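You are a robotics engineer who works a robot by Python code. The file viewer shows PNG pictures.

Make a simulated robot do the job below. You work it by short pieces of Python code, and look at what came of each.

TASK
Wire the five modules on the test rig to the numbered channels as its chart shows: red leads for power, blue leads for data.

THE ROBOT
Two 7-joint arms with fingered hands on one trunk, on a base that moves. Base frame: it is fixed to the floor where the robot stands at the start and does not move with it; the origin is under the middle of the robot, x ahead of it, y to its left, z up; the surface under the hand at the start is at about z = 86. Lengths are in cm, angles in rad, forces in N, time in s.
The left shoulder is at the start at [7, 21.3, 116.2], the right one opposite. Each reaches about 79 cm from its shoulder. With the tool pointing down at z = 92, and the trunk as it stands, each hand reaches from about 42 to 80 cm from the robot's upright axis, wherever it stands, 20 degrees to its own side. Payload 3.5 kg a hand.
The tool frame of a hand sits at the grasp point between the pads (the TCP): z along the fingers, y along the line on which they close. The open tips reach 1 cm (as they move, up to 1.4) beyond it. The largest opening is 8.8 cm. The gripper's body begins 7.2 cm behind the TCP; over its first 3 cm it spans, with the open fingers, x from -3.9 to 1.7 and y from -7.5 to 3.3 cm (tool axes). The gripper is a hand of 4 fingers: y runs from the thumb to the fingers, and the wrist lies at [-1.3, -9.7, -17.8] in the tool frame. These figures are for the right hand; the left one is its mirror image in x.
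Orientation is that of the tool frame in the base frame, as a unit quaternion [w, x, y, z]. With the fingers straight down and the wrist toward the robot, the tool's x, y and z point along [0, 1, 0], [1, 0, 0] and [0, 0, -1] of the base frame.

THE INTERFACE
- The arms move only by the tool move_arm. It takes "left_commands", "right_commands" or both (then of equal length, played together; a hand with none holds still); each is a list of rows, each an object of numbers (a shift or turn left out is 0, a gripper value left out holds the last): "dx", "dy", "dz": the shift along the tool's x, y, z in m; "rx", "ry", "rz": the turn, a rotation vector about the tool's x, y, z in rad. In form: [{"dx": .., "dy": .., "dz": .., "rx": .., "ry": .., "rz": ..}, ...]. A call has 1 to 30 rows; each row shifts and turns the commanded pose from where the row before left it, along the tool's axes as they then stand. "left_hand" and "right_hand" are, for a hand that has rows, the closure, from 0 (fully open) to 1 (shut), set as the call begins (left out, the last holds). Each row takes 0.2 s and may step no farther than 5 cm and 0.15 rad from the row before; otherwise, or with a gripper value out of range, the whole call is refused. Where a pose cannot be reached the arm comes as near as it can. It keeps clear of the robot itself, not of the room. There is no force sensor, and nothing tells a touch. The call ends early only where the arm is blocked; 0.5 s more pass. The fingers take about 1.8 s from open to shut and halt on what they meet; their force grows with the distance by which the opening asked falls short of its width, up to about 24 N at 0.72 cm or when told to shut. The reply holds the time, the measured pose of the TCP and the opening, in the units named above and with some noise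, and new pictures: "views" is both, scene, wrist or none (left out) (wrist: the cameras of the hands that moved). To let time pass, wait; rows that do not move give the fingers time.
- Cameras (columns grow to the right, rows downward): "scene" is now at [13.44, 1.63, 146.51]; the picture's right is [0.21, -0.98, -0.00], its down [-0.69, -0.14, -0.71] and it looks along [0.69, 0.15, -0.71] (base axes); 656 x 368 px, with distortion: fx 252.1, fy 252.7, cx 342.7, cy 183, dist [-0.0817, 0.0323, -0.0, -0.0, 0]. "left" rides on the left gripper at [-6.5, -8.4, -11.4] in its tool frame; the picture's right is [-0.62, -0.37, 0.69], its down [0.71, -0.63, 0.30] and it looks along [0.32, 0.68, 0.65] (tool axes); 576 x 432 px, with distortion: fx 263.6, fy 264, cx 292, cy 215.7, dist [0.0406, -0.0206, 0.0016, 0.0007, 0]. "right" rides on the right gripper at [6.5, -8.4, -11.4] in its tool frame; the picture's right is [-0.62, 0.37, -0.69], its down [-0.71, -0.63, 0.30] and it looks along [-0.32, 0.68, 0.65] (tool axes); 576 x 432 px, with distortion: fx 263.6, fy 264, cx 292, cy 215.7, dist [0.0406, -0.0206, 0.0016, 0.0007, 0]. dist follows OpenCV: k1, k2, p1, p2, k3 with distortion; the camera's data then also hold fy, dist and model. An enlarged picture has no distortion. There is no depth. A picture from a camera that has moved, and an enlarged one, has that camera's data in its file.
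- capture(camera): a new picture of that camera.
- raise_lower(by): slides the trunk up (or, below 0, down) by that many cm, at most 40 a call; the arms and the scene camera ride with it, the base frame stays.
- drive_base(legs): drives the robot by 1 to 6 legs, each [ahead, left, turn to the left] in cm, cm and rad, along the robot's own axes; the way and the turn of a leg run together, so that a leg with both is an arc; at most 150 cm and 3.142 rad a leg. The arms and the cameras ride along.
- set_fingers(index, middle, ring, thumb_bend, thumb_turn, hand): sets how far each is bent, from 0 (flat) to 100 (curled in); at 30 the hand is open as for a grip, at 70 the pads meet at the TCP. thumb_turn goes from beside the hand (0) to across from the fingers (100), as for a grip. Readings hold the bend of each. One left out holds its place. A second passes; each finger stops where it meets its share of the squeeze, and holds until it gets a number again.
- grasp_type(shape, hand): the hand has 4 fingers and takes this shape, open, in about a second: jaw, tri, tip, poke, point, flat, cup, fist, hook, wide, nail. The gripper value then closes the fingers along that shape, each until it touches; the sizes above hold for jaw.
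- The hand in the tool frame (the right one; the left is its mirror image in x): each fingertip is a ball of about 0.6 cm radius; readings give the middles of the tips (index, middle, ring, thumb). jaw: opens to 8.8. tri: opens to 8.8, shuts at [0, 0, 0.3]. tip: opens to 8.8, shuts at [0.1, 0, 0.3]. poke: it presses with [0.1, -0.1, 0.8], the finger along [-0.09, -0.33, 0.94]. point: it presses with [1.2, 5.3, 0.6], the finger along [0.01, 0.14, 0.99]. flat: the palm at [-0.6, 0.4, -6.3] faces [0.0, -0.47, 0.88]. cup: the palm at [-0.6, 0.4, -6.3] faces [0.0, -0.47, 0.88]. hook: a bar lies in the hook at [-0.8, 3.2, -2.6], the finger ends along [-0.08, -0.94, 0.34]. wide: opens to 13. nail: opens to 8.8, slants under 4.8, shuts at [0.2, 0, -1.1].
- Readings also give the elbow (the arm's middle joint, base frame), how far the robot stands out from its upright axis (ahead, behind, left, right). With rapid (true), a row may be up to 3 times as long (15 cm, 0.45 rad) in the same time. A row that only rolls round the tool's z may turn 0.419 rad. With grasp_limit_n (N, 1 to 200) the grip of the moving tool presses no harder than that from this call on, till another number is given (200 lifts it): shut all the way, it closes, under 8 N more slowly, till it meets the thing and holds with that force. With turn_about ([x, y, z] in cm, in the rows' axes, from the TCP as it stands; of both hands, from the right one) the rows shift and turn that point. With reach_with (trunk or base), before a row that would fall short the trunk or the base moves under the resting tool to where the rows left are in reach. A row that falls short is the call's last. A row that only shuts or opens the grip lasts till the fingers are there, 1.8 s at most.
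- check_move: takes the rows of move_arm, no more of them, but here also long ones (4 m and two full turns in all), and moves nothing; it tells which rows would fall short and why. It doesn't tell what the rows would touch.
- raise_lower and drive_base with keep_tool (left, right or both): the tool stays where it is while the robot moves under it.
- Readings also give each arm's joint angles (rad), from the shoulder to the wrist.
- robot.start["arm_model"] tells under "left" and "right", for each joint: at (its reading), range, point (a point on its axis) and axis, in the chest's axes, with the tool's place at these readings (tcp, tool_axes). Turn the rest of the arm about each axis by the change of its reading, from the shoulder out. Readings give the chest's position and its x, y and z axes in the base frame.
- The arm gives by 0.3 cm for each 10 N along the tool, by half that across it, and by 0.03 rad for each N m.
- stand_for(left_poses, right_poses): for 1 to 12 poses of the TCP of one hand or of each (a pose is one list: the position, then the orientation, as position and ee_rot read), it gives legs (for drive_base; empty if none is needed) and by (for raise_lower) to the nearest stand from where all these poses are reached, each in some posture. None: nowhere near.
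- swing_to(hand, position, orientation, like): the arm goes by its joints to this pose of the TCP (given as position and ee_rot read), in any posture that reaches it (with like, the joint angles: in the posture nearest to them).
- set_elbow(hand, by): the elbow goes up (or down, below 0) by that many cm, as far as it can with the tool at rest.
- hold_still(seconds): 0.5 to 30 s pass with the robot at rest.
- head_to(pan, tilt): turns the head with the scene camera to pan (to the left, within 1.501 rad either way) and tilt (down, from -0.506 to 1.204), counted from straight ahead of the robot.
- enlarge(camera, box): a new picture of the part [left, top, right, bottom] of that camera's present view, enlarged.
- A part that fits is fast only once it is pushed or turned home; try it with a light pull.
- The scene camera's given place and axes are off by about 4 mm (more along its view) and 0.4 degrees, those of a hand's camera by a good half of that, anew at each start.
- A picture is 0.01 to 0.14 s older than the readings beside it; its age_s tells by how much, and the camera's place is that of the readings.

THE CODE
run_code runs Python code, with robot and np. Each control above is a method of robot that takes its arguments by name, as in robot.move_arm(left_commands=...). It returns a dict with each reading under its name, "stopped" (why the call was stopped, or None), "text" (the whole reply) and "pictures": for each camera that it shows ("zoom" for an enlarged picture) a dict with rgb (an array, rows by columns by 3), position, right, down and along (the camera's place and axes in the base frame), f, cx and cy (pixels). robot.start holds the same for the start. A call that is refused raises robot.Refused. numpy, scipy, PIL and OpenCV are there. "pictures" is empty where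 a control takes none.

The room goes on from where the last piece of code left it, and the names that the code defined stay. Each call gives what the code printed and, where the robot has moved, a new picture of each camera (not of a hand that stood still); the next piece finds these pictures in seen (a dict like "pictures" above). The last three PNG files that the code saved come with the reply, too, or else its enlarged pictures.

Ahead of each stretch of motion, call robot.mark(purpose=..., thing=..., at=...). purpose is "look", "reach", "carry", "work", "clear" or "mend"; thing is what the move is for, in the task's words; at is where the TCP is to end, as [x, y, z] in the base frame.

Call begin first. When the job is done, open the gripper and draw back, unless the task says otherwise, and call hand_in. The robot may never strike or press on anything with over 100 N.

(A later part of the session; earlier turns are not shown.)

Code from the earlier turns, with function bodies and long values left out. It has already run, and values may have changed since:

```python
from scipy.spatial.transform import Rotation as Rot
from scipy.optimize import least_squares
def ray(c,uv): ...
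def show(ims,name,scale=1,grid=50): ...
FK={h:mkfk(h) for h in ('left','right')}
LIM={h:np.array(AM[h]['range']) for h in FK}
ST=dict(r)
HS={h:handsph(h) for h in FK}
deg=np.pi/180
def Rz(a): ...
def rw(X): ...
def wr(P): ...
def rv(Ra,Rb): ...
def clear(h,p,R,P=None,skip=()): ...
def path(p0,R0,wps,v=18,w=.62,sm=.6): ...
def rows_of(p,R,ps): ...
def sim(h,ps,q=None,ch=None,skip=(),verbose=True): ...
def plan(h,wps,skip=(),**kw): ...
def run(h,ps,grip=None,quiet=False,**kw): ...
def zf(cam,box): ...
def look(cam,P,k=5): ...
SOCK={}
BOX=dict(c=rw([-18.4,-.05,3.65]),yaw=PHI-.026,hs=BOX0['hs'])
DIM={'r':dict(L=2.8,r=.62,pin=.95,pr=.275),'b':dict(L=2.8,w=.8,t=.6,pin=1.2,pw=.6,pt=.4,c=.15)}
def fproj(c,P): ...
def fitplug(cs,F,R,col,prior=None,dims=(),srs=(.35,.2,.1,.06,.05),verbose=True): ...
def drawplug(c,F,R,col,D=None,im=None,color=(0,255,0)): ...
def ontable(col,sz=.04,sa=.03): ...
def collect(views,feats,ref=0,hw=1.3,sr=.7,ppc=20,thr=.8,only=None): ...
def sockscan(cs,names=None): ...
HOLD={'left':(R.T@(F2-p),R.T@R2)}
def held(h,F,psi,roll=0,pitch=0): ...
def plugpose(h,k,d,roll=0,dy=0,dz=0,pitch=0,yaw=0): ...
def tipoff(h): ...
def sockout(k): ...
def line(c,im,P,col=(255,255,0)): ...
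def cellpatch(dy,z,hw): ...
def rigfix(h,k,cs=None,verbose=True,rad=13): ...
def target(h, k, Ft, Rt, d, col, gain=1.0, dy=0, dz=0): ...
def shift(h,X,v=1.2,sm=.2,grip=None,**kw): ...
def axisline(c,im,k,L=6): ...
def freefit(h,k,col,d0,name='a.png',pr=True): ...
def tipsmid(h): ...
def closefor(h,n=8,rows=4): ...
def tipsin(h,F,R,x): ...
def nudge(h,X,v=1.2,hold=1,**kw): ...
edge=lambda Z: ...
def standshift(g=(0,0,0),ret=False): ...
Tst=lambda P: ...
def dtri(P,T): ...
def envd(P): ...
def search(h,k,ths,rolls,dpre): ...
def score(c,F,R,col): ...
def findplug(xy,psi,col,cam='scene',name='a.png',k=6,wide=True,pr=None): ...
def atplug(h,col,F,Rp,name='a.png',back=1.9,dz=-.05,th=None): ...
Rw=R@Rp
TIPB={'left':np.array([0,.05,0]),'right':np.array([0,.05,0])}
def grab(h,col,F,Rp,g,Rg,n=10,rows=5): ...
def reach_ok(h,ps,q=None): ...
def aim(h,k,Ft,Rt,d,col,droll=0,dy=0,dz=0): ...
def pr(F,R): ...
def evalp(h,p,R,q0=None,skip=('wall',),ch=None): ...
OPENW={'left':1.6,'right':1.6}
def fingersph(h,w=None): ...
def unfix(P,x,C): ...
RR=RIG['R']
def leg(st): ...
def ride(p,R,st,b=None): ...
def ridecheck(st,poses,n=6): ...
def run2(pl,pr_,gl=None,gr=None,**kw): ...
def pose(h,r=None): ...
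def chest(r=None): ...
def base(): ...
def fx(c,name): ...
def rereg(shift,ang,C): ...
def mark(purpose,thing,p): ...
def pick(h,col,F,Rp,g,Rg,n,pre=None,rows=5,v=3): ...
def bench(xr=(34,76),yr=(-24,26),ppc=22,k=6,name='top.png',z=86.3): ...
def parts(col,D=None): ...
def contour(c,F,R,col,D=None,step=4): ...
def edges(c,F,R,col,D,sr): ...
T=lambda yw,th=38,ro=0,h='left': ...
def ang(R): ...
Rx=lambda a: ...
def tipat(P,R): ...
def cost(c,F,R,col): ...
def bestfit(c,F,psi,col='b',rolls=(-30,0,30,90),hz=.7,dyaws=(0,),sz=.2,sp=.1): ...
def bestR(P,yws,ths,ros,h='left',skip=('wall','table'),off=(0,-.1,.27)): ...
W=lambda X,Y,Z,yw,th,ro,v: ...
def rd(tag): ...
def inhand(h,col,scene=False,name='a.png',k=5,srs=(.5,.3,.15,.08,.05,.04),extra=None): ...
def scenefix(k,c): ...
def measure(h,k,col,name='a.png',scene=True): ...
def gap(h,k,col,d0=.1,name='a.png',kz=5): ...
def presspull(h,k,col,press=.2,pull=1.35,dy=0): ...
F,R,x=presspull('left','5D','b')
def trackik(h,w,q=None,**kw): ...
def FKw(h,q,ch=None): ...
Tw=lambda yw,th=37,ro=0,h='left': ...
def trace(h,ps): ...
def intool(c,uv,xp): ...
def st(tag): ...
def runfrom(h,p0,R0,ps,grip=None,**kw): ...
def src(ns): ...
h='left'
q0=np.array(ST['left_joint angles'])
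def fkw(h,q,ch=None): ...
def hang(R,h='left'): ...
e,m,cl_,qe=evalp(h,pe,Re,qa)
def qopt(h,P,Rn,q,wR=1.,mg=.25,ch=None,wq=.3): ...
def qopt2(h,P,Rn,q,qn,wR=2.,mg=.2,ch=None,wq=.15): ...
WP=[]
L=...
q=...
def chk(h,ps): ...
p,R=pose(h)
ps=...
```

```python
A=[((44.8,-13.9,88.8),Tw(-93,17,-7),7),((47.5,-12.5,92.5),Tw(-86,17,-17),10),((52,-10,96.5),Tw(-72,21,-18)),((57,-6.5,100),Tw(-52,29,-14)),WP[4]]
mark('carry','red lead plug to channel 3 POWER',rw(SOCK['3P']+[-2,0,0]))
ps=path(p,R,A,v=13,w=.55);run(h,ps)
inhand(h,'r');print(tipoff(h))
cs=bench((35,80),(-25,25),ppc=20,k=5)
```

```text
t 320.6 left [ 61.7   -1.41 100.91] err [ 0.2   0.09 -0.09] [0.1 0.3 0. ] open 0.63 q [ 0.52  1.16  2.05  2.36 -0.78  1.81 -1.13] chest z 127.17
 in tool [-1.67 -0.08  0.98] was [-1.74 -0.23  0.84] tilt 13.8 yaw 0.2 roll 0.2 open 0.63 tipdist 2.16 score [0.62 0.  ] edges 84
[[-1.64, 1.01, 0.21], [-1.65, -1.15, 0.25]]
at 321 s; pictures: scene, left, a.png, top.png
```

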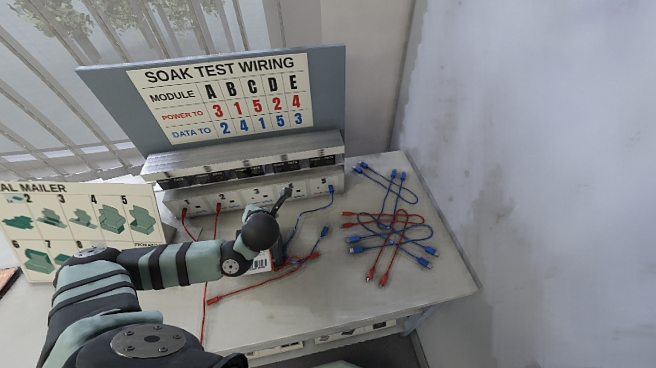

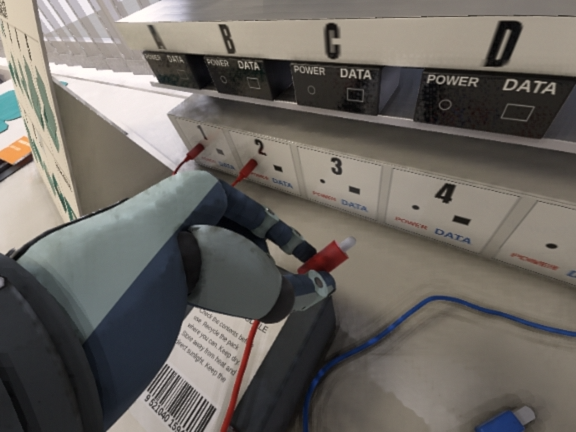

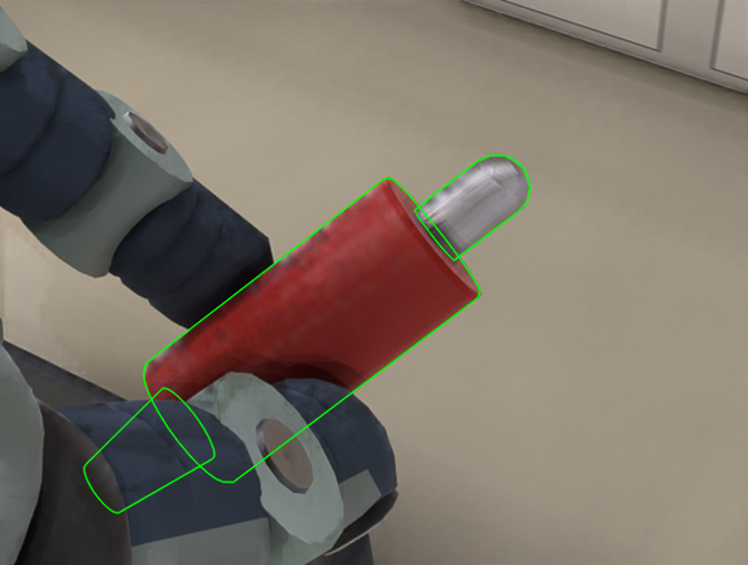

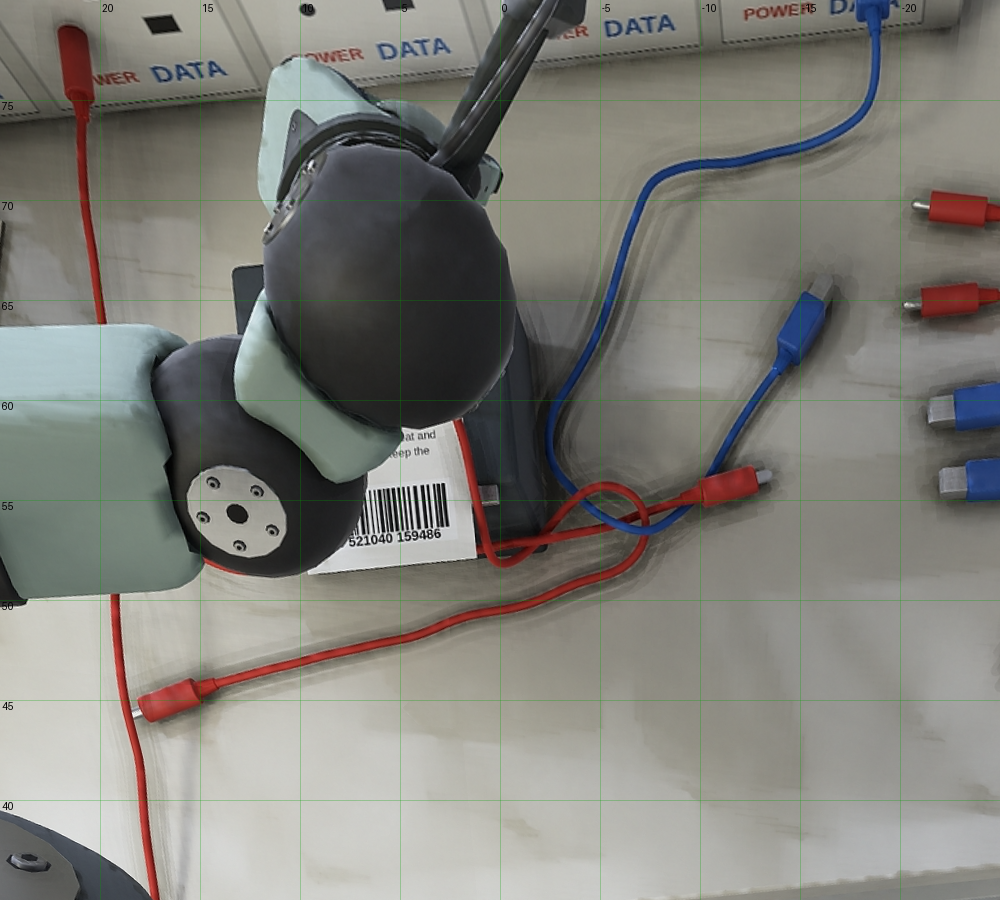

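```python
k='3P';f,Rp=HOLD[h]
def pinpose(h,k,Rt,d,col='r',dy=0,dz=0):
    # tool position that puts the pin's rounded end (centre) on the socket axis, its very tip d before the face
    f,Rp=HOLD[h];Rw=Rt@Rp;L=DIM[col]['pin']-.27
    return rw(SOCK[k]+[-d-.27,dy,dz])-Rw[:,0]*L-Rt@f,Rt
Rt=T(-4,29,2);pg,_=pinpose(h,k,Rt,1.3);print(wr(pg),ang(Rt@Rp))
ps=plan(h,[WP[5],(rw([-6.3,1.6,8.5]),T(-7,32,0)),(pg,Rt,8)],v=13,w=.55);trace(h,ps)
```

```text
[-4.173  2.363  4.868] yaw -4.3 pitch 15.2 roll 1.8
sim rows 12 err 0.00 margin 0.08 q [ 0.58  0.82  2.1   1.52 -1.    1.86 -1.32] elbow [ 44.  16. 110.] {'rig': (2.5, 36, 11), 'board': (12.4, 52, 7), 'table': (4.8, 43, 11), 'wall': (48.3, 36, 0), 'box': (2.8, 32, 10)}
check: every row is in reach
left fingertips at the last pose, as now bent (base frame): [[71.6, 8.5, 90.7], [68.5, 7.1, 94.6], [66.9, 6.9, 94.5], [71.6, 6.4, 90.7]]
0.17/3 0.19/5 0.18/5 0.17/5 0.15/5 0.12/5 0.09/5 0.08/5 0.10/5 0.13/5 0.15/5 0.15/5
at 321 s; pictures: scene
```

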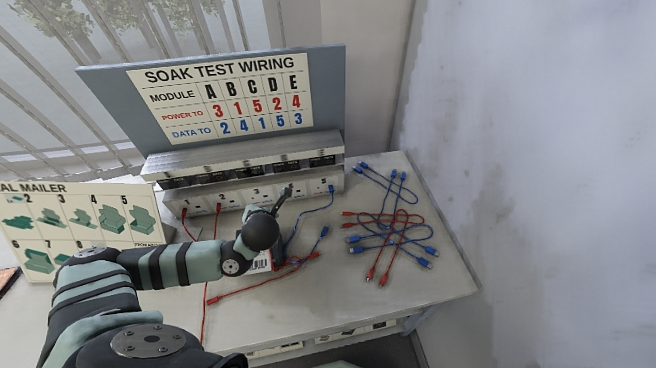

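```python
run(h,ps);Ft,Rt_=measure(h,k,'r')
```

```text
t 323.4 left [71.2   7.63 90.88] err [-0.19 -0.09 -0.08] [ 0.1 -0.1  0.1] open 0.0 q [ 0.53  0.84  2.17  1.57 -0.87  1.84 -1.22] chest z 127.17
 in tool [-1.74 -0.12  0.71] was [-1.67 -0.08  0.98] tilt 13.8 yaw 0.0 roll 0.2 open 0.0 tipdist 0.88 score [0. 0.] edges 0
 hand front [-2.61 -0.06  0.04] tip [-1.67 -0.14  0.3 ] yaw -4.7 pitch 15.2 roll 1.9 tips [[-1.63, 0.36, 0.03], [-1.93, -0.46, -0.03]]
at 328 s; pictures: scene, left, a.png
```

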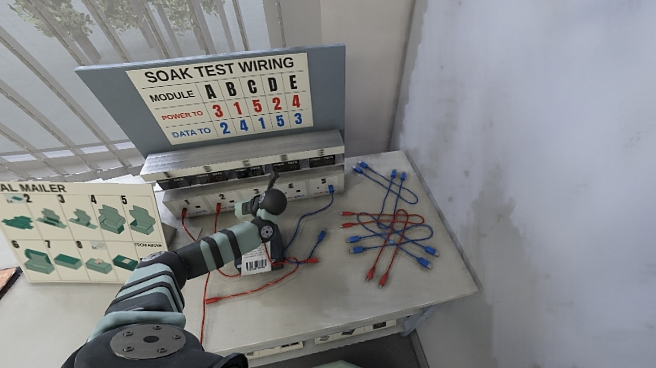

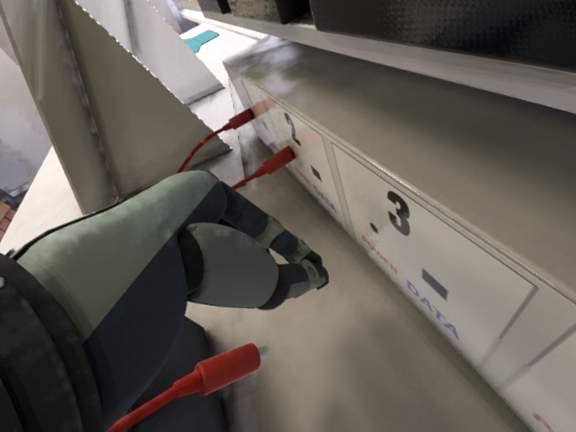

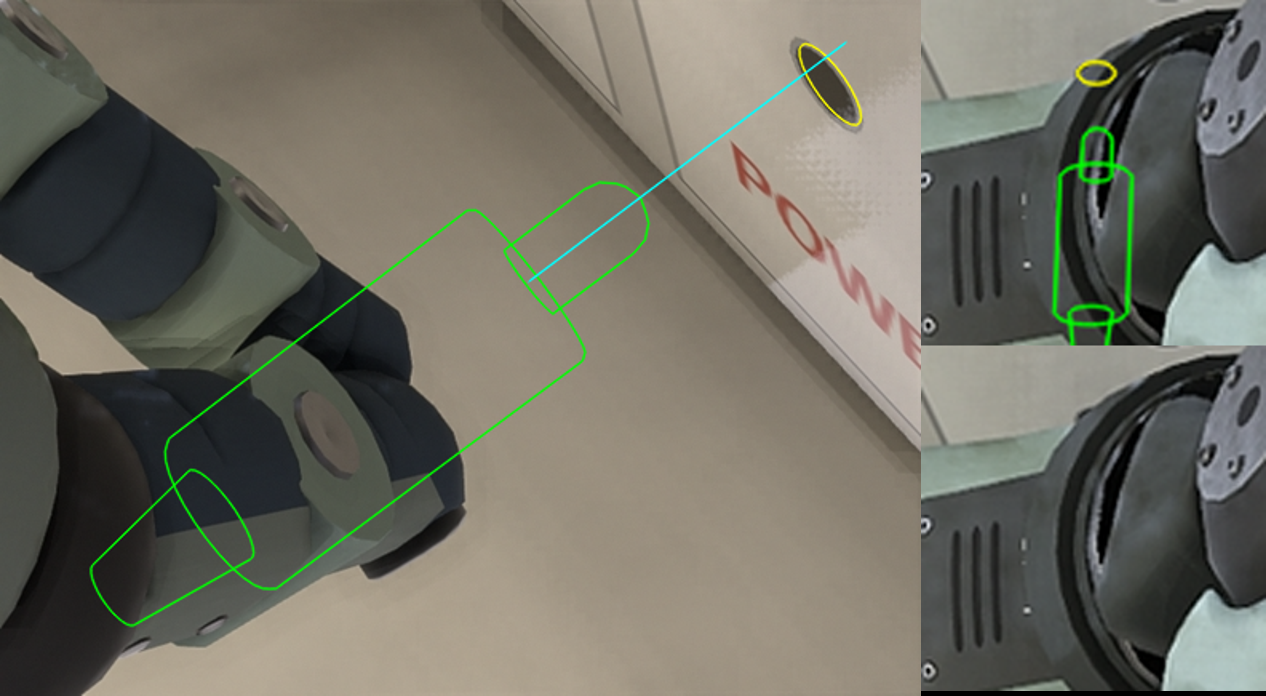

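```python
cs=bench((35,80),(-25,25),ppc=20,k=5)
c=zf('left',[80,290,340,432]);show([c],'a.png',scale=1.6,grid=50)
c2=look('scene',[rw([-14,-2,7])],5);show([c2],'b.png',scale=1.8,grid=50)
```

```text
at 337 s; pictures: top.png, a.png, b.png
```

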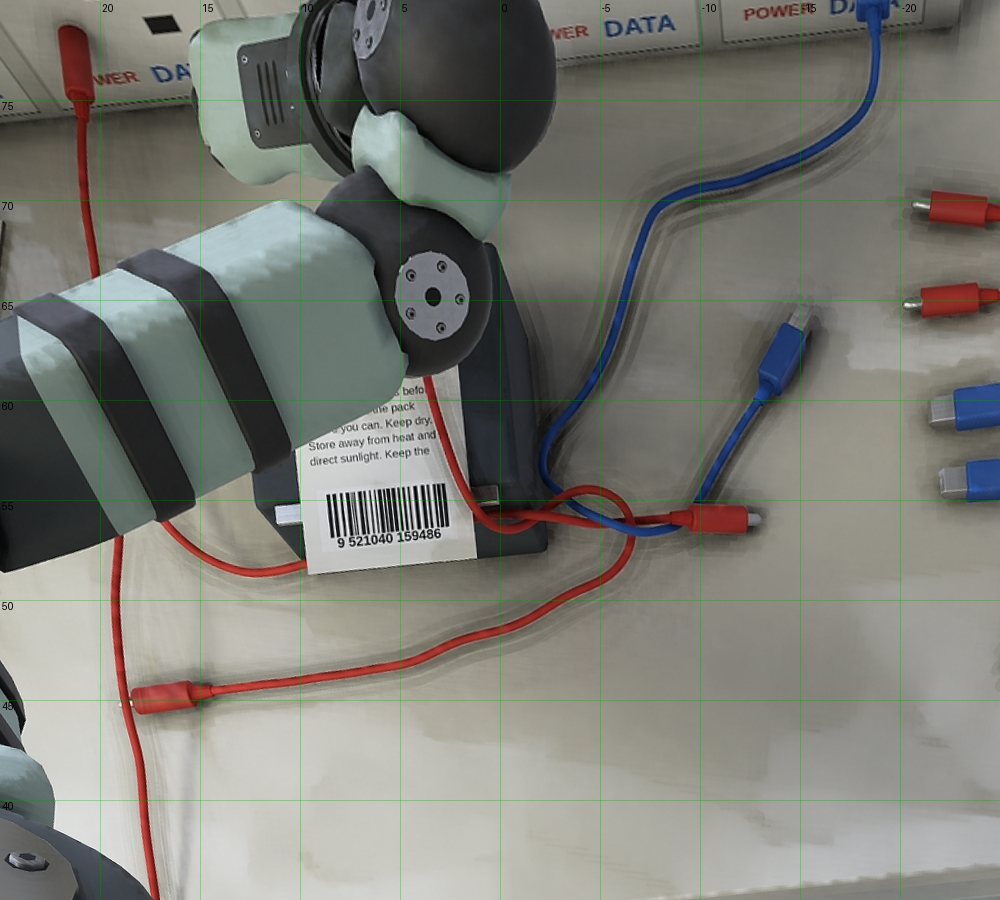

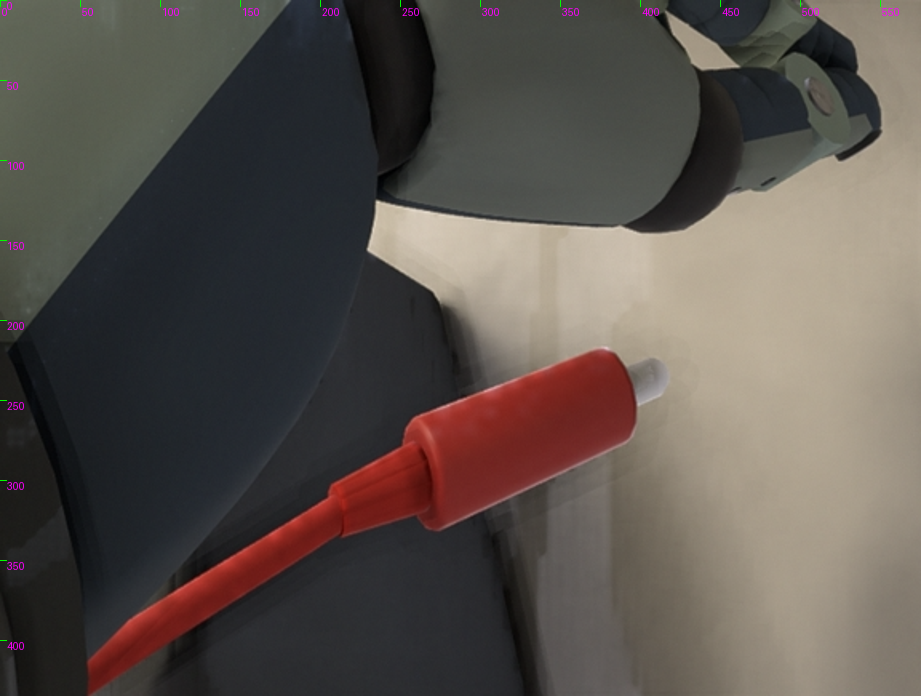

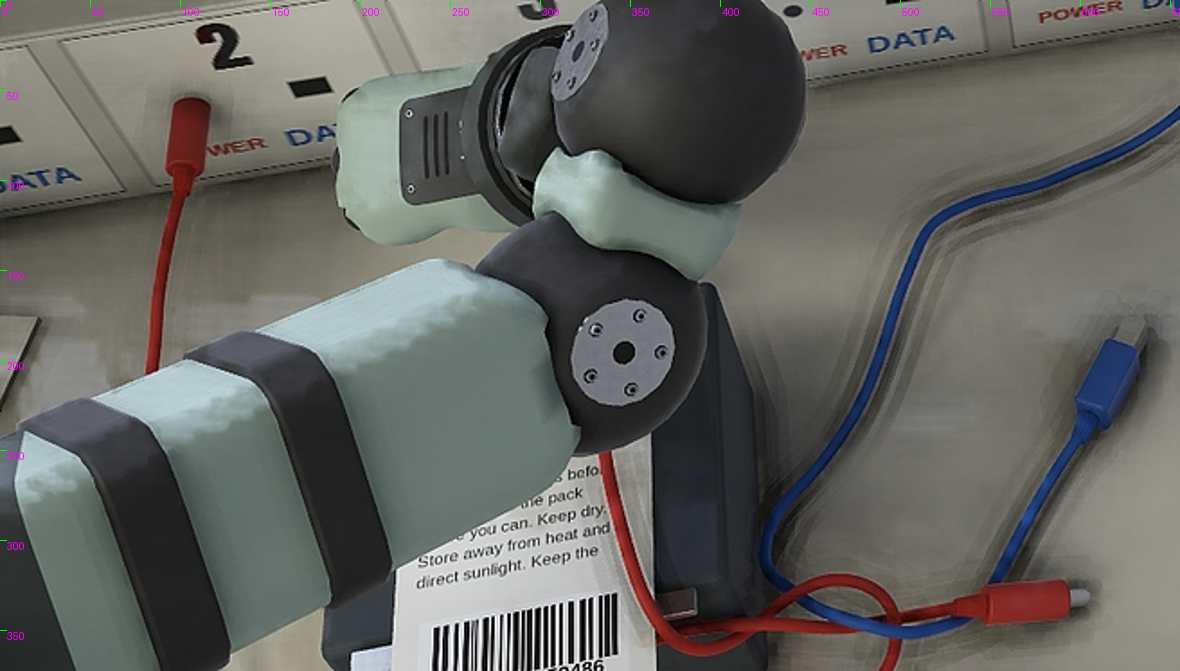

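```python
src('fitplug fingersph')
print(DIM, TIPB)
c=zf('left',[150,322,294,430])
best=[]
for X0 in (-9.5,-10.5,-11.5):
  for pt in (0,-15,-30):
    # start on the ray through the body's front centre
    o,d=ray(zf('left',[80,290,340,432]),np.array([[385,248.]]));o=np.array(o).ravel();d=np.array(d).ravel()
    t=(X0-wr(o)[0])/(RR.T@d)[0];F0=o+d*t
    for yw in (0,20):
        R0=RR@Rz(yw*deg)@Rot.from_euler('y',-pt*deg).as_matrix()
        try:
            F_,R_,_=fitplug([c],F0,R0,'r',srs=(.8,.5,.3,.15,.08,.05),verbose=False);best.append((cost(c,F_,R_,'r'),F_,R_))
        except Exception as e: pass
best.sort(key=lambda o:-o[0])
for s,F_,R_ in best[:6]: print(round(s),wr(F_).round(2),ang(R_))
s,F,Rw=best[0];show([drawplug(c,F,Rw,'r')],'a.png',scale=1.6,grid=0);print(BOX)
```

```text
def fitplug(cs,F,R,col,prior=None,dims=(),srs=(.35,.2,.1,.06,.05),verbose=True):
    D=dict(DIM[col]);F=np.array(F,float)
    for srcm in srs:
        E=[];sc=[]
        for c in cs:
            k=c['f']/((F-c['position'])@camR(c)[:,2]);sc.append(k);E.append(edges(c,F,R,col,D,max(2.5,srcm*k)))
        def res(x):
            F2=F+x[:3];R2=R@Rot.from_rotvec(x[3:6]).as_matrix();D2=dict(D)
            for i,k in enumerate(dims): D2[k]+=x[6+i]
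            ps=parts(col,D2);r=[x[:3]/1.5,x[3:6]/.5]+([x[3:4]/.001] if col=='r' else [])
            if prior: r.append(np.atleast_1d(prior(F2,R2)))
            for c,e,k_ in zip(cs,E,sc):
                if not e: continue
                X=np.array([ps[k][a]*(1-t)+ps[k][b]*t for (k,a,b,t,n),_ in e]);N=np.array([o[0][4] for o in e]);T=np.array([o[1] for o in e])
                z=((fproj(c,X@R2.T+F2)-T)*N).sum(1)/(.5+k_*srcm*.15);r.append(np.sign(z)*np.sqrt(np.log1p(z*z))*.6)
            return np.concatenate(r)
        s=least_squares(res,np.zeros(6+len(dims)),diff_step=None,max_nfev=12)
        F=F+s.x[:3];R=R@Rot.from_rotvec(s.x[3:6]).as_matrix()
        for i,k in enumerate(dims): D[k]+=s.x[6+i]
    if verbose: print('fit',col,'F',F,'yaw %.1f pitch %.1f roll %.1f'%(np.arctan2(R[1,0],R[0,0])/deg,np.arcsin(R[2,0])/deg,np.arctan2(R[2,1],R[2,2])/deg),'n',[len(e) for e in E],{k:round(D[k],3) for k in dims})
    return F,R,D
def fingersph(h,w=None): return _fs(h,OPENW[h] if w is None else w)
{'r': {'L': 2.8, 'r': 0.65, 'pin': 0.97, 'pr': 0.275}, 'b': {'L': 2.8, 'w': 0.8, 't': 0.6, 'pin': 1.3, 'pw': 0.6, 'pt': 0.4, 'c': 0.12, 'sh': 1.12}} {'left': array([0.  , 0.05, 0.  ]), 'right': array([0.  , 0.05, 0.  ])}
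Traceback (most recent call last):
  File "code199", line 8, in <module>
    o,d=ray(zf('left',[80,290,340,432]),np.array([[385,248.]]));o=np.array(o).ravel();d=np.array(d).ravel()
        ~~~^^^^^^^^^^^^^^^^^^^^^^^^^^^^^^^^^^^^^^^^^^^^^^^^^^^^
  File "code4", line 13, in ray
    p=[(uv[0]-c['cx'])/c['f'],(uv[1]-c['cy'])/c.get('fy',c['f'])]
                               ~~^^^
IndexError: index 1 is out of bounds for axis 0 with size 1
at 340 s; pictures: 1041_zoom.png, 1042_zoom.png
```

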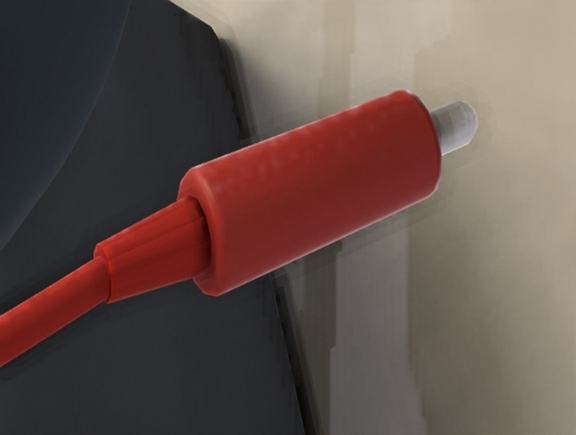

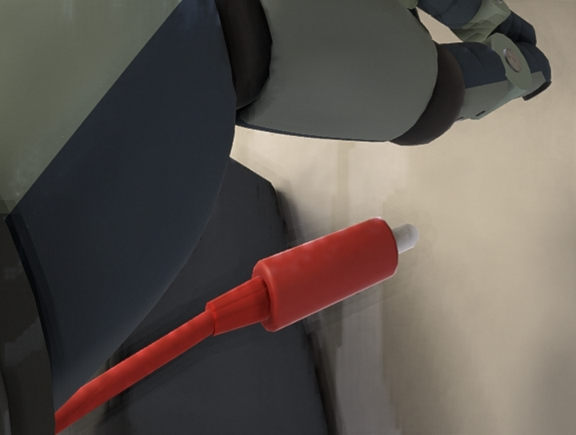

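```python
c=zf('left',[150,322,294,430])
best=[];o,d=ray(c,(425,138))
for X0 in (-9.5,-10.5,-11.5):
  for pt in (0,-15,-30):
    t=(X0-wr(o)[0])/(RR.T@d)[0];F0=o+d*t
    for yw in (0,20):
        R0=RR@Rz(yw*deg)@Rot.from_euler('y',-pt*deg).as_matrix()
        try:
            F_,R_,_=fitplug([c],F0,R0,'r',srs=(.8,.5,.3,.15,.08,.05),verbose=False);best.append((cost(c,F_,R_,'r'),F_,R_))
        except Exception as e: pass
best.sort(key=lambda o:-o[0])
for s,F_,R_ in best[:6]: print(round(s),wr(F_).round(2),ang(R_))
s,F,Rw=best[0];show([drawplug(c,F,Rw,'r')],'a.png',scale=1.6,grid=0);print(BOX)
```

```text
140 [-9.11  0.15  4.07] yaw 13.8 pitch -46.0 roll 3.4
140 [-9.11  0.15  4.07] yaw 14.0 pitch -45.9 roll -4.3
139 [-9.11  0.15  4.06] yaw 13.8 pitch -45.8 roll 7.3
139 [-9.11  0.15  4.07] yaw 13.8 pitch -46.0 roll 0.6
139 [-9.11  0.15  4.07] yaw 14.1 pitch -46.0 roll 9.0
138 [-9.11  0.15  4.06] yaw 13.9 pitch -45.9 roll -1.3
{'c': array([57.408,  4.005, 89.85 ]), 'yaw': 0.0756, 'hs': array([5.3 , 5.95, 3.65])}
at 342 s; pictures: a.png
```

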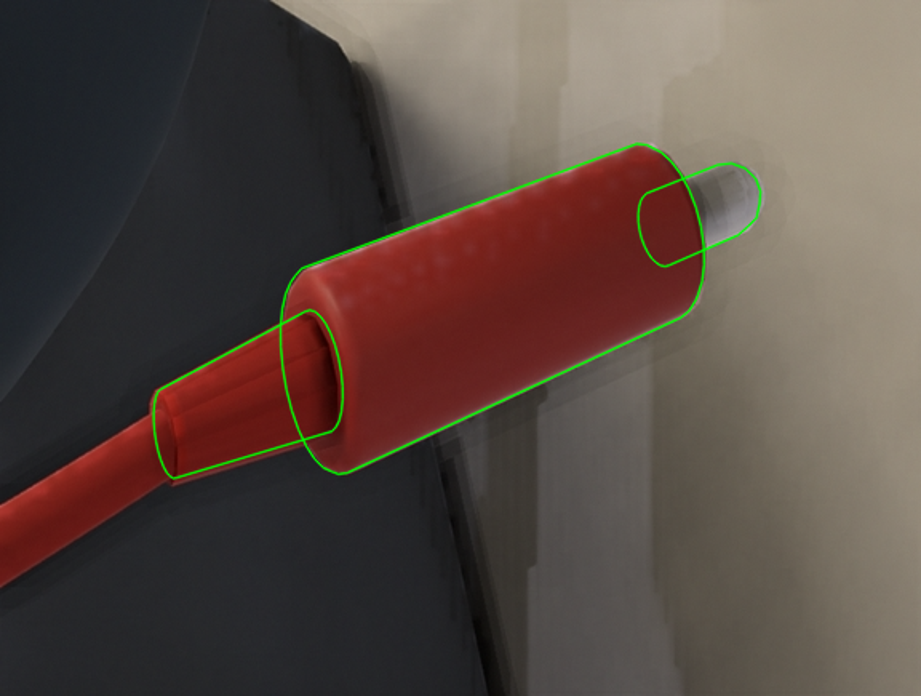

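```python
F_h,R_h=F,Rw;G=F-Rw[:,0]*1.75;print(wr(G))
OPENW['left']=3.0
qn=np.array(ST['left_joint angles'])
for th in (-8,-3,2,8):
  for yw in (-10,0,8):
    o=[]
    for ro in (-20,-10,0,10):
        Rg=T(yw,th,ro);e,m,cl_,q=evalp(h,G-Rg@np.array([0,-.1,.2]),Rg,qn)
        o.append('ro%d e%.1f m%.2f/%d rig%.1f box%.1f ob%.0f'%(ro,e,m,np.minimum(q-LIM[h][:,0],LIM[h][:,1]-q).argmin(),cl_['rig'][0],cl_['box'][0],np.arcsin(Rg[:,1]@Rw[:,0])/deg))
    print(th,yw,' | '.join(o))
OPENW['left']=1.3
for th in (38,42,46,50):
    o=[]
    for ro in (-25,-12,0):
        Rg=T(0,th,ro);e,m,cl_,q=evalp(h,rw(SOCK['3P']+[-3.6,0,0])-Rg@np.array([0,-.1,.2]),Rg,qn);o.append('ro%d e%.1f m%.2f box%.1f'%(ro,e,m,cl_['box'][0]))
    print('ins',th,' | '.join(o))
```

```text
[-10.29   -0.139   5.329]
-8 -10 ro-20 e9.9 m0.01/2 rig0.5 box0.8 ob31 | ro-10 e8.9 m0.01/2 rig0.9 box0.7 ob24 | ro0 e9.6 m0.01/2 rig1.2 box0.8 ob16 | ro10 e11.3 m0.01/5 rig1.6 box0.9 ob9
-8 0 ro-20 e11.7 m0.01/2 rig-0.5 box0.2 ob24 | ro-10 e11.2 m0.01/2 rig-0.5 box0.2 ob17 | ro0 e11.9 m0.01/2 rig-0.5 box0.4 ob10 | ro10 e13.7 m0.01/5 rig-0.5 box0.6 ob2
-8 8 ro-20 e13.1 m0.01/2 rig-1.1 box-0.2 ob18 | ro-10 e13.0 m0.01/2 rig-1.4 box-0.2 ob11 | ro0 e13.7 m0.01/2 rig-1.7 box0.1 ob4 | ro10 e15.3 m0.01/5 rig-1.9 box0.5 ob-3
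-3 -10 ro-20 e8.3 m0.01/2 rig1.4 box0.6 ob31 | ro-10 e7.3 m0.01/2 rig1.9 box0.5 ob24 | ro0 e8.3 m0.01/5 rig2.2 box0.5 ob16 | ro10 e10.0 m0.01/5 rig2.6 box0.6 ob9
-3 0 ro-20 e9.9 m0.01/2 rig0.5 box-0.0 ob24 | ro-10 e9.7 m0.01/2 rig0.5 box-0.0 ob17 | ro0 e10.6 m0.01/2 rig0.5 box0.1 ob10 | ro10 e12.8 m0.01/5 rig0.5 box0.4 ob2
-3 8 ro-20 e11.2 m0.01/2 rig-0.0 box-0.4 ob18 | ro-10 e11.5 m0.01/2 rig-0.4 box-0.4 ob11 | ro0 e12.6 m0.01/2 rig-0.7 box-0.1 ob4 | ro10 e14.6 m0.01/5 rig-0.9 box0.2 ob-3
2 -10 ro-20 e6.6 m0.01/2 rig2.5 box0.3 ob31 | ro-10 e5.5 m0.01/2 rig2.9 box0.3 ob24 | ro0 e6.8 m0.01/5 rig3.3 box0.3 ob16 | ro10 e8.7 m0.01/5 rig3.7 box0.4 ob9
2 0 ro-20 e8.1 m0.01/2 rig1.6 box-0.2 ob24 | ro-10 e7.9 m0.01/2 rig1.6 box-0.2 ob17 | ro0 e9.5 m0.01/5 rig1.6 box-0.2 ob10 | ro10 e11.7 m0.01/5 rig1.6 box0.1 ob2
2 8 ro-20 e9.3 m0.01/2 rig1.1 box-0.6 ob18 | ro-10 e9.8 m0.01/2 rig0.7 box-0.6 ob11 | ro0 e11.3 m0.01/2 rig0.4 box-0.4 ob4 | ro10 e13.7 m0.01/5 rig0.1 box-0.0 ob-3
8 -10 ro-20 e4.3 m0.01/2 rig3.8 box-0.1 ob31 | ro-10 e3.4 m0.01/2 rig4.2 box0.0 ob24 | ro0 e5.0 m0.01/5 rig4.6 box0.0 ob16 | ro10 e7.0 m0.01/5 rig5.0 box0.1 ob9
8 0 ro-20 e5.6 m0.01/2 rig3.0 box-0.5 ob24 | ro-10 e5.7 m0.01/2 rig3.0 box-0.5 ob17 | ro0 e7.9 m0.01/5 rig3.0 box-0.5 ob10 | ro10 e10.2 m0.01/5 rig3.0 box-0.3 ob2
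8 8 ro-20 e6.9 m0.01/2 rig2.5 box-0.9 ob18 | ro-10 e7.7 m0.01/2 rig2.1 box-0.8 ob11 | ro0 e10.1 m0.01/5 rig1.7 box-0.8 ob4 | ro10 e12.6 m0.01/5 rig1.4 box-0.4 ob-3
ins 38 ro-25 e19.1 m0.01 box1.7 | ro-12 e0.0 m0.15 box2.1 | ro0 e0.0 m0.19 box2.3
ins 42 ro-25 e20.5 m0.01 box1.6 | ro-12 e0.0 m0.22 box1.7 | ro0 e0.0 m0.22 box1.8
ins 46 ro-25 e19.1 m0.01 box1.2 | ro-12 e0.0 m0.32 box1.3 | ro0 e0.0 m0.24 box1.1
ins 50 ro-25 e14.3 m0.01 box0.7 | ro-12 e0.0 m0.38 box0.7 | ro0 e0.0 m0.25 box0.4
at 342 s; pictures: none, as the robot has not moved
```

```python
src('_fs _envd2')
print(np.round(HS['left'],1).tolist())
qh=np.array([1.92,0.23,0.11,1.72,0.95,0.14,1.97]);OPENW['left']=2.6
for back in (1.75,1.4):
 G=F_h-R_h[:,0]*back
 for th in (-6,0,6):
  o=[]
  for yw,ro in ((-10,10),(-5,15),(0,10),(0,0),(-10,20)):
        Rg=T(yw,th,ro);e,m,cl_,q=evalp(h,G-Rg@np.array([0,-.1,.35]),Rg,qh)
        o.append('y%d r%d e%.1f m%.2f rig%.1f box%.1f/%d ob%.0f'%(yw,ro,e,m,cl_['rig'][0],*cl_['box'],np.arcsin(Rg[:,1]@R_h[:,0])/deg))
  print(back,th,' | '.join(o))
```

```text
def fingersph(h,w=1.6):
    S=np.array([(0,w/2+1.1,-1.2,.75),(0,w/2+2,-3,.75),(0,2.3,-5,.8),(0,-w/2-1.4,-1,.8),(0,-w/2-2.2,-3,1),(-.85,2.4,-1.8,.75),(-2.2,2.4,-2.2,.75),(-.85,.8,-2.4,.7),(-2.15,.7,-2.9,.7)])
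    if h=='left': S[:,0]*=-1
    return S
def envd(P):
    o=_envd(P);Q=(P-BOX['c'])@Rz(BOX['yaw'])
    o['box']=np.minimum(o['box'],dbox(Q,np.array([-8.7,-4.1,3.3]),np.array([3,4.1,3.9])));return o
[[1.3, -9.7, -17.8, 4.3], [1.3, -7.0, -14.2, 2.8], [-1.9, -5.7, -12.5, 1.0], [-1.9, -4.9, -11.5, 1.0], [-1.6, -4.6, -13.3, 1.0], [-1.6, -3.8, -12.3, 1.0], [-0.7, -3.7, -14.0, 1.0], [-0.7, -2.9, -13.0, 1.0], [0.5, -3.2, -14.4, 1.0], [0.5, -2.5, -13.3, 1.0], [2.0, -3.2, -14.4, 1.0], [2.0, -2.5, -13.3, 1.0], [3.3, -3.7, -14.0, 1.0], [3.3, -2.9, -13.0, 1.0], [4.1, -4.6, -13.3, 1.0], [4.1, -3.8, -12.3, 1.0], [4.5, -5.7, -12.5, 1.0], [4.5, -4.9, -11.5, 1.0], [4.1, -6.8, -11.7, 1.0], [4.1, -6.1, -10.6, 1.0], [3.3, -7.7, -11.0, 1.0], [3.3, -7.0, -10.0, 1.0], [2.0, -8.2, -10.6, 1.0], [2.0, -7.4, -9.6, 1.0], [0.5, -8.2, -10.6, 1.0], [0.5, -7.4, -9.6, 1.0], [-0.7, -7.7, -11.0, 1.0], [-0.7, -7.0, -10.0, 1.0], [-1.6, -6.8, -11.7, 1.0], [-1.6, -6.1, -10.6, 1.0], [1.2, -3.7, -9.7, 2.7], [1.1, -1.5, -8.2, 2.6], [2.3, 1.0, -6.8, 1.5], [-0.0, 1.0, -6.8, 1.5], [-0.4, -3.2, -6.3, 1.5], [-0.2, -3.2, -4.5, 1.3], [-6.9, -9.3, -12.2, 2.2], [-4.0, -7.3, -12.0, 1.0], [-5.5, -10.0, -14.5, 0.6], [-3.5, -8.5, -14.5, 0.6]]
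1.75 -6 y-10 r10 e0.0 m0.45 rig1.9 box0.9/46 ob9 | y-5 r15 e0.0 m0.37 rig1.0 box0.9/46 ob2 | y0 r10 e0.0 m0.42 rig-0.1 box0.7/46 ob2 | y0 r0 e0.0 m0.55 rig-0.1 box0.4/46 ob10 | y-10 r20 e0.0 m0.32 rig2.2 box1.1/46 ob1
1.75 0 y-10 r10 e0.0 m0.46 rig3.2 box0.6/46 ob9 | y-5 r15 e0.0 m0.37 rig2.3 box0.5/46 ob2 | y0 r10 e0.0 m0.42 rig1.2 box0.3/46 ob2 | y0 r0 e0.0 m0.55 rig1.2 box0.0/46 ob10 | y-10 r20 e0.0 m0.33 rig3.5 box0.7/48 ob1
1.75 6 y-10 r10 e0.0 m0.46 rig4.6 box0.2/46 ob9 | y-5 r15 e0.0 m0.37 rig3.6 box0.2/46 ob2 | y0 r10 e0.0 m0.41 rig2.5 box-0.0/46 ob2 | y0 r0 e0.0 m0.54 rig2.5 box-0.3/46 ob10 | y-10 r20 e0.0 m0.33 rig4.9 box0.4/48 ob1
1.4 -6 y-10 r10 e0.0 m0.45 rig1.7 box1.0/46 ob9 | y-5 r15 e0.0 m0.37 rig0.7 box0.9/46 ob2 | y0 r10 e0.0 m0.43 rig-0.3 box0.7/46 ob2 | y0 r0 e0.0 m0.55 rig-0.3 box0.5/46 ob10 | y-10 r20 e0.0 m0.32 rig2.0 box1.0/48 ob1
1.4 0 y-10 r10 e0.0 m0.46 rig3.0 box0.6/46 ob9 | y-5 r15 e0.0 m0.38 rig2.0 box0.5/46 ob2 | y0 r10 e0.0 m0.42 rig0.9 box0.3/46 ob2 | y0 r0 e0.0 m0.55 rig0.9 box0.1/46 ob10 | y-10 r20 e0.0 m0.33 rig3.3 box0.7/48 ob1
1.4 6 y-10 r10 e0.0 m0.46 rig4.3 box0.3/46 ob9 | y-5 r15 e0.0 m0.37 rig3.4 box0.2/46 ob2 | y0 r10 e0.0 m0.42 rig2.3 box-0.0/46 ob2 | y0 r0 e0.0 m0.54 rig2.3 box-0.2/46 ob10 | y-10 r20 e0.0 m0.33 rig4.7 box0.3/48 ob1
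at 342 s; pictures: none, as the robot has not moved
```

```python
def jsim(h,qa,qb,n=13,verbose=True,ch=None):
    cp,cR=ch or chest();worst={};o=[]
    for t in np.linspace(0,1,n):
        pp,R_,P_,A=FK[h](qa+(qb-qa)*t);pp=cR@pp+cp;R_=cR@R_;P_=P_@cR.T+cp;o.append(pp.round(0).tolist())
        for k_,v in clear(h,pp,R_,P_).items():
            if k_ not in worst or v[0]<worst[k_][0]: worst[k_]=(v[0],v[1],round(t,2))
    if verbose: print(o,worst)
    return worst
p,R=pose(h)
W_=[(rw([-6.5,2.2,9]),T(-7,32,0),9),(rw([-11,1,16]),T(-10,42,0)),(rw([-15,0,19]),T(-12,50,0))]
ps=plan(h,W_,v=16);qA=sim(h,ps,verbose=False)
Rg=T(-8,-7,12);pB=rw([-13.5,0,19]);RB=T(-8,5,10);e,m,cl_,qB=evalp(h,pB,RB,qh);print(e,m,cl_,qB.round(2))
jsim(h,qA,qB)
```

```text
sim rows 10 err 3.70 margin 0.01 q [ 1.02  1.27  1.53  2.43 -0.45  2.   -0.33] elbow [ 43.  25. 121.] {'rig': (2.9, 36, 0), 'board': (12.4, 52, 2), 'table': (4.9, 43, 0), 'wall': (50.9, 0, 0), 'box': (2.6, 32, 0)}
check: left hand would fall short: row 8, 9 (row 8: joint 3, 6 at its end (1 is at the shoulder); short by 1.6 cm and 0.035 rad; another posture of the arm reaches the last pose; with reach_with the robot looks for a place from which the rows are in reach)
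left fingertips at the last pose, as now bent (base frame): [[61.3, 4.4, 105.1], [57.0, 4.3, 107.5], [55.6, 4.2, 106.8], [61.0, 3.6, 104.9]]
0.0006406280263056491 0.3684008867012014 {'rig': (9.9, 36), 'board': (17.6, 41), 'table': (18.7, 43), 'box': (11.2, 43)} [ 2.26  0.08  0.16  1.87  1.1  -0.45  1.54]
[[62.0, 3.0, 105.0], [63.0, -5.0, 105.0], [63.0, -12.0, 104.0], [61.0, -18.0, 102.0], [58.0, -23.0, 100.0], [54.0, -25.0, 97.0], [52.0, -25.0, 94.0], [51.0, -23.0, 91.0], [52.0, -18.0, 89.0], [54.0, -13.0, 90.0], [57.0, -6.0, 92.0], [60.0, -1.0, 98.0], [62.0, 4.0, 105.0]] {'rig': (9.9, 36, np.float64(1.0)), 'board': (13.4, 53, np.float64(0.25)), 'table': (2.3, 40, np.float64(0.67)), 'wall': (32.8, 43, np.float64(0.42)), 'box': (0.2, 46, np.float64(0.83))}
at 344 s; pictures: scene
```

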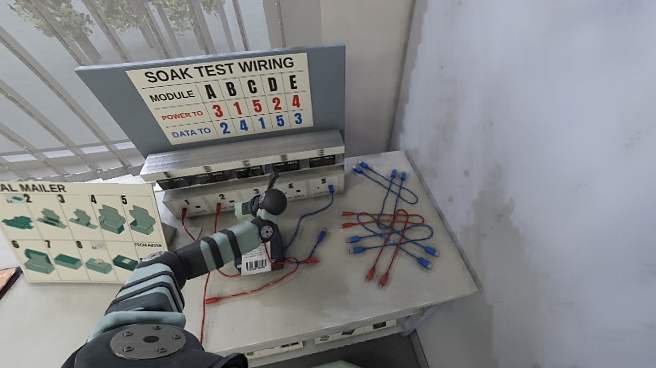

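```python
def selfm(h,p,R,q,sgn,n=60,ch=None):
    cp,cR=ch or chest();lo,hi=LIM[h].T;pt=cR.T@(p-cp);Rt=cR.T@R;q=np.array(q,float);out=[];prev=None
    for i in range(n):
        for it in range(4):
            pp,R_,P_,A=FK[h](q);e=np.r_[(pt-pp)/20,Rot.from_matrix(Rt@R_.T).as_rotvec()];J=np.r_[np.cross(A,pp-P_).T/20,A.T];q=q+np.linalg.pinv(J,1e-3)@e
        nv=np.linalg.svd(J)[2][-1]
        if prev is None: nv=nv*np.sign(nv[0])*sgn
        elif nv@prev<0: nv=-nv
        prev=nv;out.append((q.copy(),cR@P_[3]+cp,np.minimum(q-lo,hi-q)));q=q+nv*.1
    return out
for P_ in (rw([-9,1,14]),rw([-13,-4,15])):
 for yw,th,ro in ((-8,35,0),(-8,55,0),(-8,35,-25),(-8,55,-25),(-30,35,0),(-30,50,-15),(15,45,-20)):
    Rg=T(yw,th,ro);e,m,cl_,q=evalp(h,P_,Rg,qn);o=selfm(h,P_,Rg,q,1,55)
    print(wr(P_).round(),yw,th,ro,'e%.1f'%e,' '.join('%d:%.1f/%d'%(a[1][2],a[2].min(),a[2].argmin()) for a in o[::5]),o[-1][0].round(1))
```

```text
[-9.  1. 14.] -8 35 0 e2.5 115:-0.1/5 118:-0.1/5 120:-0.1/5 123:-0.2/5 126:-0.3/5 129:-0.6/4 130:-0.8/4 130:-1.1/4 127:-1.4/4 124:-1.7/4 119:-1.9/4 [ 1.2 -0.4 -1.4  1.8 -3.6  2.8 -0.4]
[-9.  1. 14.] -8 55 0 e0.0 119:0.1/5 120:0.1/5 123:0.1/5 125:0.0/5 127:-0.1/4 128:-0.4/4 128:-0.7/4 125:-1.0/4 122:-1.3/4 117:-1.5/4 112:-1.8/4 [ 0.9 -0.4 -1.7  1.8 -3.4  2.7  0.1]
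[-9.  1. 14.] -8 35 -25 e0.2 111:0.0/5 114:-0.2/4 117:-0.3/4 120:-0.5/4 123:-0.6/4 126:-0.8/4 129:-1.0/4 131:-1.3/4 131:-1.5/4 129:-1.8/4 125:-2.1/4 [ 1.4 -0.2 -1.1  1.9 -3.7  2.5 -0.7]
[-9.  1. 14.] -8 55 -25 e0.0 114:0.2/4 116:0.0/4 118:-0.1/4 120:-0.3/4 123:-0.5/4 126:-0.8/4 128:-1.0/4 128:-1.2/4 126:-1.5/4 122:-1.7/4 117:-1.9/4 [ 1.1 -0.3 -1.4  2.  -3.6  2.2  0. ]
[-9.  1. 14.] -30 35 0 e0.0 115:0.2/4 117:0.0/4 119:-0.1/4 121:-0.3/4 124:-0.5/4 127:-0.8/4 129:-1.0/4 130:-1.3/4 127:-1.5/4 123:-1.7/4 117:-2.0/4 [ 1.1 -0.3 -1.4  2.  -3.6  2.2 -0.7]
[-9.  1. 14.] -30 50 -15 e46.1 102:-0.6/2 98:-0.9/2 101:-1.1/2 105:-1.4/2 110:-1.7/2 116:-2.1/2 123:-2.4/2 129:-2.7/2 135:-3.0/2 140:-3.2/2 142:-3.5/2 [ 2.3  0.6  6.2  2.2  0.4  0.9 -4.8]
[-9.  1. 14.] 15 45 -20 e4.9 113:-0.1/5 116:-0.2/5 118:-0.2/5 121:-0.3/5 124:-0.4/5 127:-0.5/4 130:-0.8/4 130:-1.1/4 129:-1.4/4 125:-1.6/4 121:-1.9/4 [ 1.3 -0.4 -1.3  1.7 -3.6  2.9  0.1]
[-13.  -4.  15.] -8 35 0 e9.9 114:-0.2/5 117:-0.2/5 120:-0.3/5 123:-0.3/5 127:-0.4/5 130:-0.5/5 132:-0.7/4 132:-1.0/4 130:-1.3/4 126:-1.6/4 121:-1.8/4 [ 1.2 -0.6 -1.3  1.9 -3.5  2.9 -0.4]
[-13.  -4.  15.] -8 55 0 e4.9 117:-0.1/5 120:-0.1/5 123:-0.2/5 126:-0.2/5 128:-0.3/5 129:-0.4/5 129:-0.7/4 126:-1.0/4 123:-1.3/4 118:-1.5/4 114:-1.8/4 [ 0.9 -0.6 -1.7  2.  -3.4  2.7  0.1]
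[-13.  -4.  15.] -8 35 -25 e3.0 112:-0.1/5 116:-0.1/5 119:-0.1/5 121:-0.3/4 125:-0.5/4 128:-0.7/4 132:-1.0/4 133:-1.3/4 132:-1.6/4 128:-1.9/4 123:-2.1/4 [ 1.3 -0.5 -1.2  2.1 -3.8  2.4 -0.6]
[-13.  -4.  15.] -8 55 -25 e0.0 116:0.2/5 118:0.2/5 121:0.1/5 123:0.1/4 126:-0.2/4 129:-0.5/4 130:-0.8/4 129:-1.2/4 126:-1.4/4 121:-1.7/4 116:-1.9/4 [ 1.  -0.5 -1.5  2.2 -3.6  2.2  0.1]
[-13.  -4.  15.] -30 35 0 e0.0 116:0.1/5 119:0.1/5 121:0.1/5 124:0.1/5 127:-0.2/4 130:-0.5/4 131:-0.8/4 131:-1.1/4 128:-1.4/4 124:-1.7/4 119:-1.9/4 [ 1.1 -0.5 -1.4  2.2 -3.6  2.3 -0.7]
[-13.  -4.  15.] -30 50 -15 e0.0 116:0.2/3 117:0.1/4 119:-0.1/4 121:-0.3/4 124:-0.5/4 127:-0.8/4 129:-1.0/4 128:-1.3/4 125:-1.6/4 120:-1.8/4 114:-2.0/4 [ 0.9 -0.4 -1.5  2.3 -3.7  1.8 -0.4]
[-13.  -4.  15.] 15 45 -20 e11.7 111:-0.3/5 115:-0.3/5 118:-0.3/5 121:-0.4/5 125:-0.5/5 128:-0.6/5 131:-0.7/5 132:-1.0/4 130:-1.3/4 127:-1.6/4 123:-1.9/4 [ 1.3 -0.6 -1.2  1.8 -3.5  3.   0.1]
at 344 s; pictures: none, as the robot has not moved
```

```python
lo,hi=LIM[h].T;cp,cR=chest()
def swingcost(x,qA0,PA,PB,RB):
    qa,qb=x[:7],x[7:];pa,Ra=fkw(h,qa);pb,Rb=fkw(h,qb);r=[(pa-PA)*.5,(pb-PB)*.5,rv(Rb,RB)*3,(qa-qA0)*2.0,np.maximum(.2-np.minimum(x-np.r_[lo,lo],np.r_[hi,hi]-x),0)*30]
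    for t in np.linspace(.1,.9,9):
        pp,R_=fkw(h,qa+(qb-qa)*t);r.append([max(np.linalg.norm(pp-(pa+(pb-pa)*t))-13,0),max(min(pa[2],pb[2])-2.5-pp[2],0)])
    return np.concatenate([np.ravel(a) for a in r])
e,m,cl_,qA0=evalp(h,rw([-9,1,15]),T(-12,55,0),qn)
s=least_squares(swingcost,np.r_[qA0,qB],args=(qA0,rw([-10,0,18]),rw([-14,0,19]),RB))
qa_,qb_=s.x[:7],s.x[7:]
for q in (qa_,qb_):
    pp,R_=fkw(h,q);print(wr(pp).round(1),hang(R_),q.round(2))
jsim(h,qa_,qb_)
```

```text
[-9.9 -0.2 17.8] yaw -22 th 50 roll 15 [ 1.15  1.33  1.42  2.29 -0.01  1.78 -0.21]
[-13.6   0.2  18.5] yaw -19 th 19 roll -21 [2.5  1.05 0.49 2.17 1.27 0.16 1.16]
[[66.0, 5.0, 104.0], [67.0, 1.0, 104.0], [68.0, -2.0, 104.0], [68.0, -5.0, 104.0], [67.0, -7.0, 104.0], [67.0, -8.0, 103.0], [66.0, -8.0, 103.0], [66.0, -8.0, 103.0], [65.0, -7.0, 102.0], [65.0, -5.0, 102.0], [64.0, -2.0, 103.0], [63.0, 1.0, 103.0], [62.0, 5.0, 105.0]] {'rig': (7.3, 40, np.float64(0.25)), 'board': (15.4, 32, np.float64(1.0)), 'table': (14.9, 46, np.float64(0.67)), 'wall': (47.0, 36, np.float64(0.42)), 'box': (7.7, 46, np.float64(0.75))}
at 344 s; pictures: none, as the robot has not moved
```

```python
pA,RA=fkw(h,qa_)
ps=plan(h,[(rw([-6.3,2.0,9]),T(-8,33,2),10),(pA,RA)],v=16)
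mark('mend','regrip the red plug hanging behind the box',G)
run(h,ps,grip=.70)
qA=np.array(ST['left_joint angles']);jsim(h,qA,qb_)
```

```text
sim rows 10 err 0.00 margin 0.10 q [ 1.18  1.33  1.38  2.29 -0.02  1.78 -0.22] elbow [ 43.  26. 123.] {'rig': (2.9, 36, 0), 'board': (12.4, 52, 2), 'table': (4.9, 43, 0), 'wall': (50.8, 0, 0), 'box': (2.6, 32, 0)}
check: every row is in reach
left fingertips at the last pose, as now bent (base frame): [[66.4, 4.6, 104.0], [62.0, 5.2, 106.2], [60.8, 5.7, 105.5], [66.0, 4.0, 103.6]]
t 349.1 left [ 65.97   4.62 104.04] err [ 0.04 -0.01  0.13] [-0.1 -0.2  0. ] open 2.58 q [ 1.07  1.34  1.52  2.3   0.04  1.78 -0.19] chest z 127.17
[[66.0, 5.0, 104.0], [67.0, 1.0, 104.0], [67.0, -2.0, 104.0], [67.0, -5.0, 104.0], [67.0, -7.0, 104.0], [67.0, -8.0, 103.0], [66.0, -9.0, 103.0], [65.0, -8.0, 102.0], [65.0, -7.0, 102.0], [64.0, -5.0, 102.0], [64.0, -2.0, 102.0], [63.0, 1.0, 103.0], [62.0, 5.0, 105.0]] {'rig': (7.5, 40, np.float64(0.17)), 'board': (15.4, 32, np.float64(1.0)), 'table': (14.8, 46, np.float64(0.67)), 'wall': (47.0, 36, np.float64(0.42)), 'box': (7.5, 46, np.float64(0.75))}
at 349 s; pictures: scene, left
```

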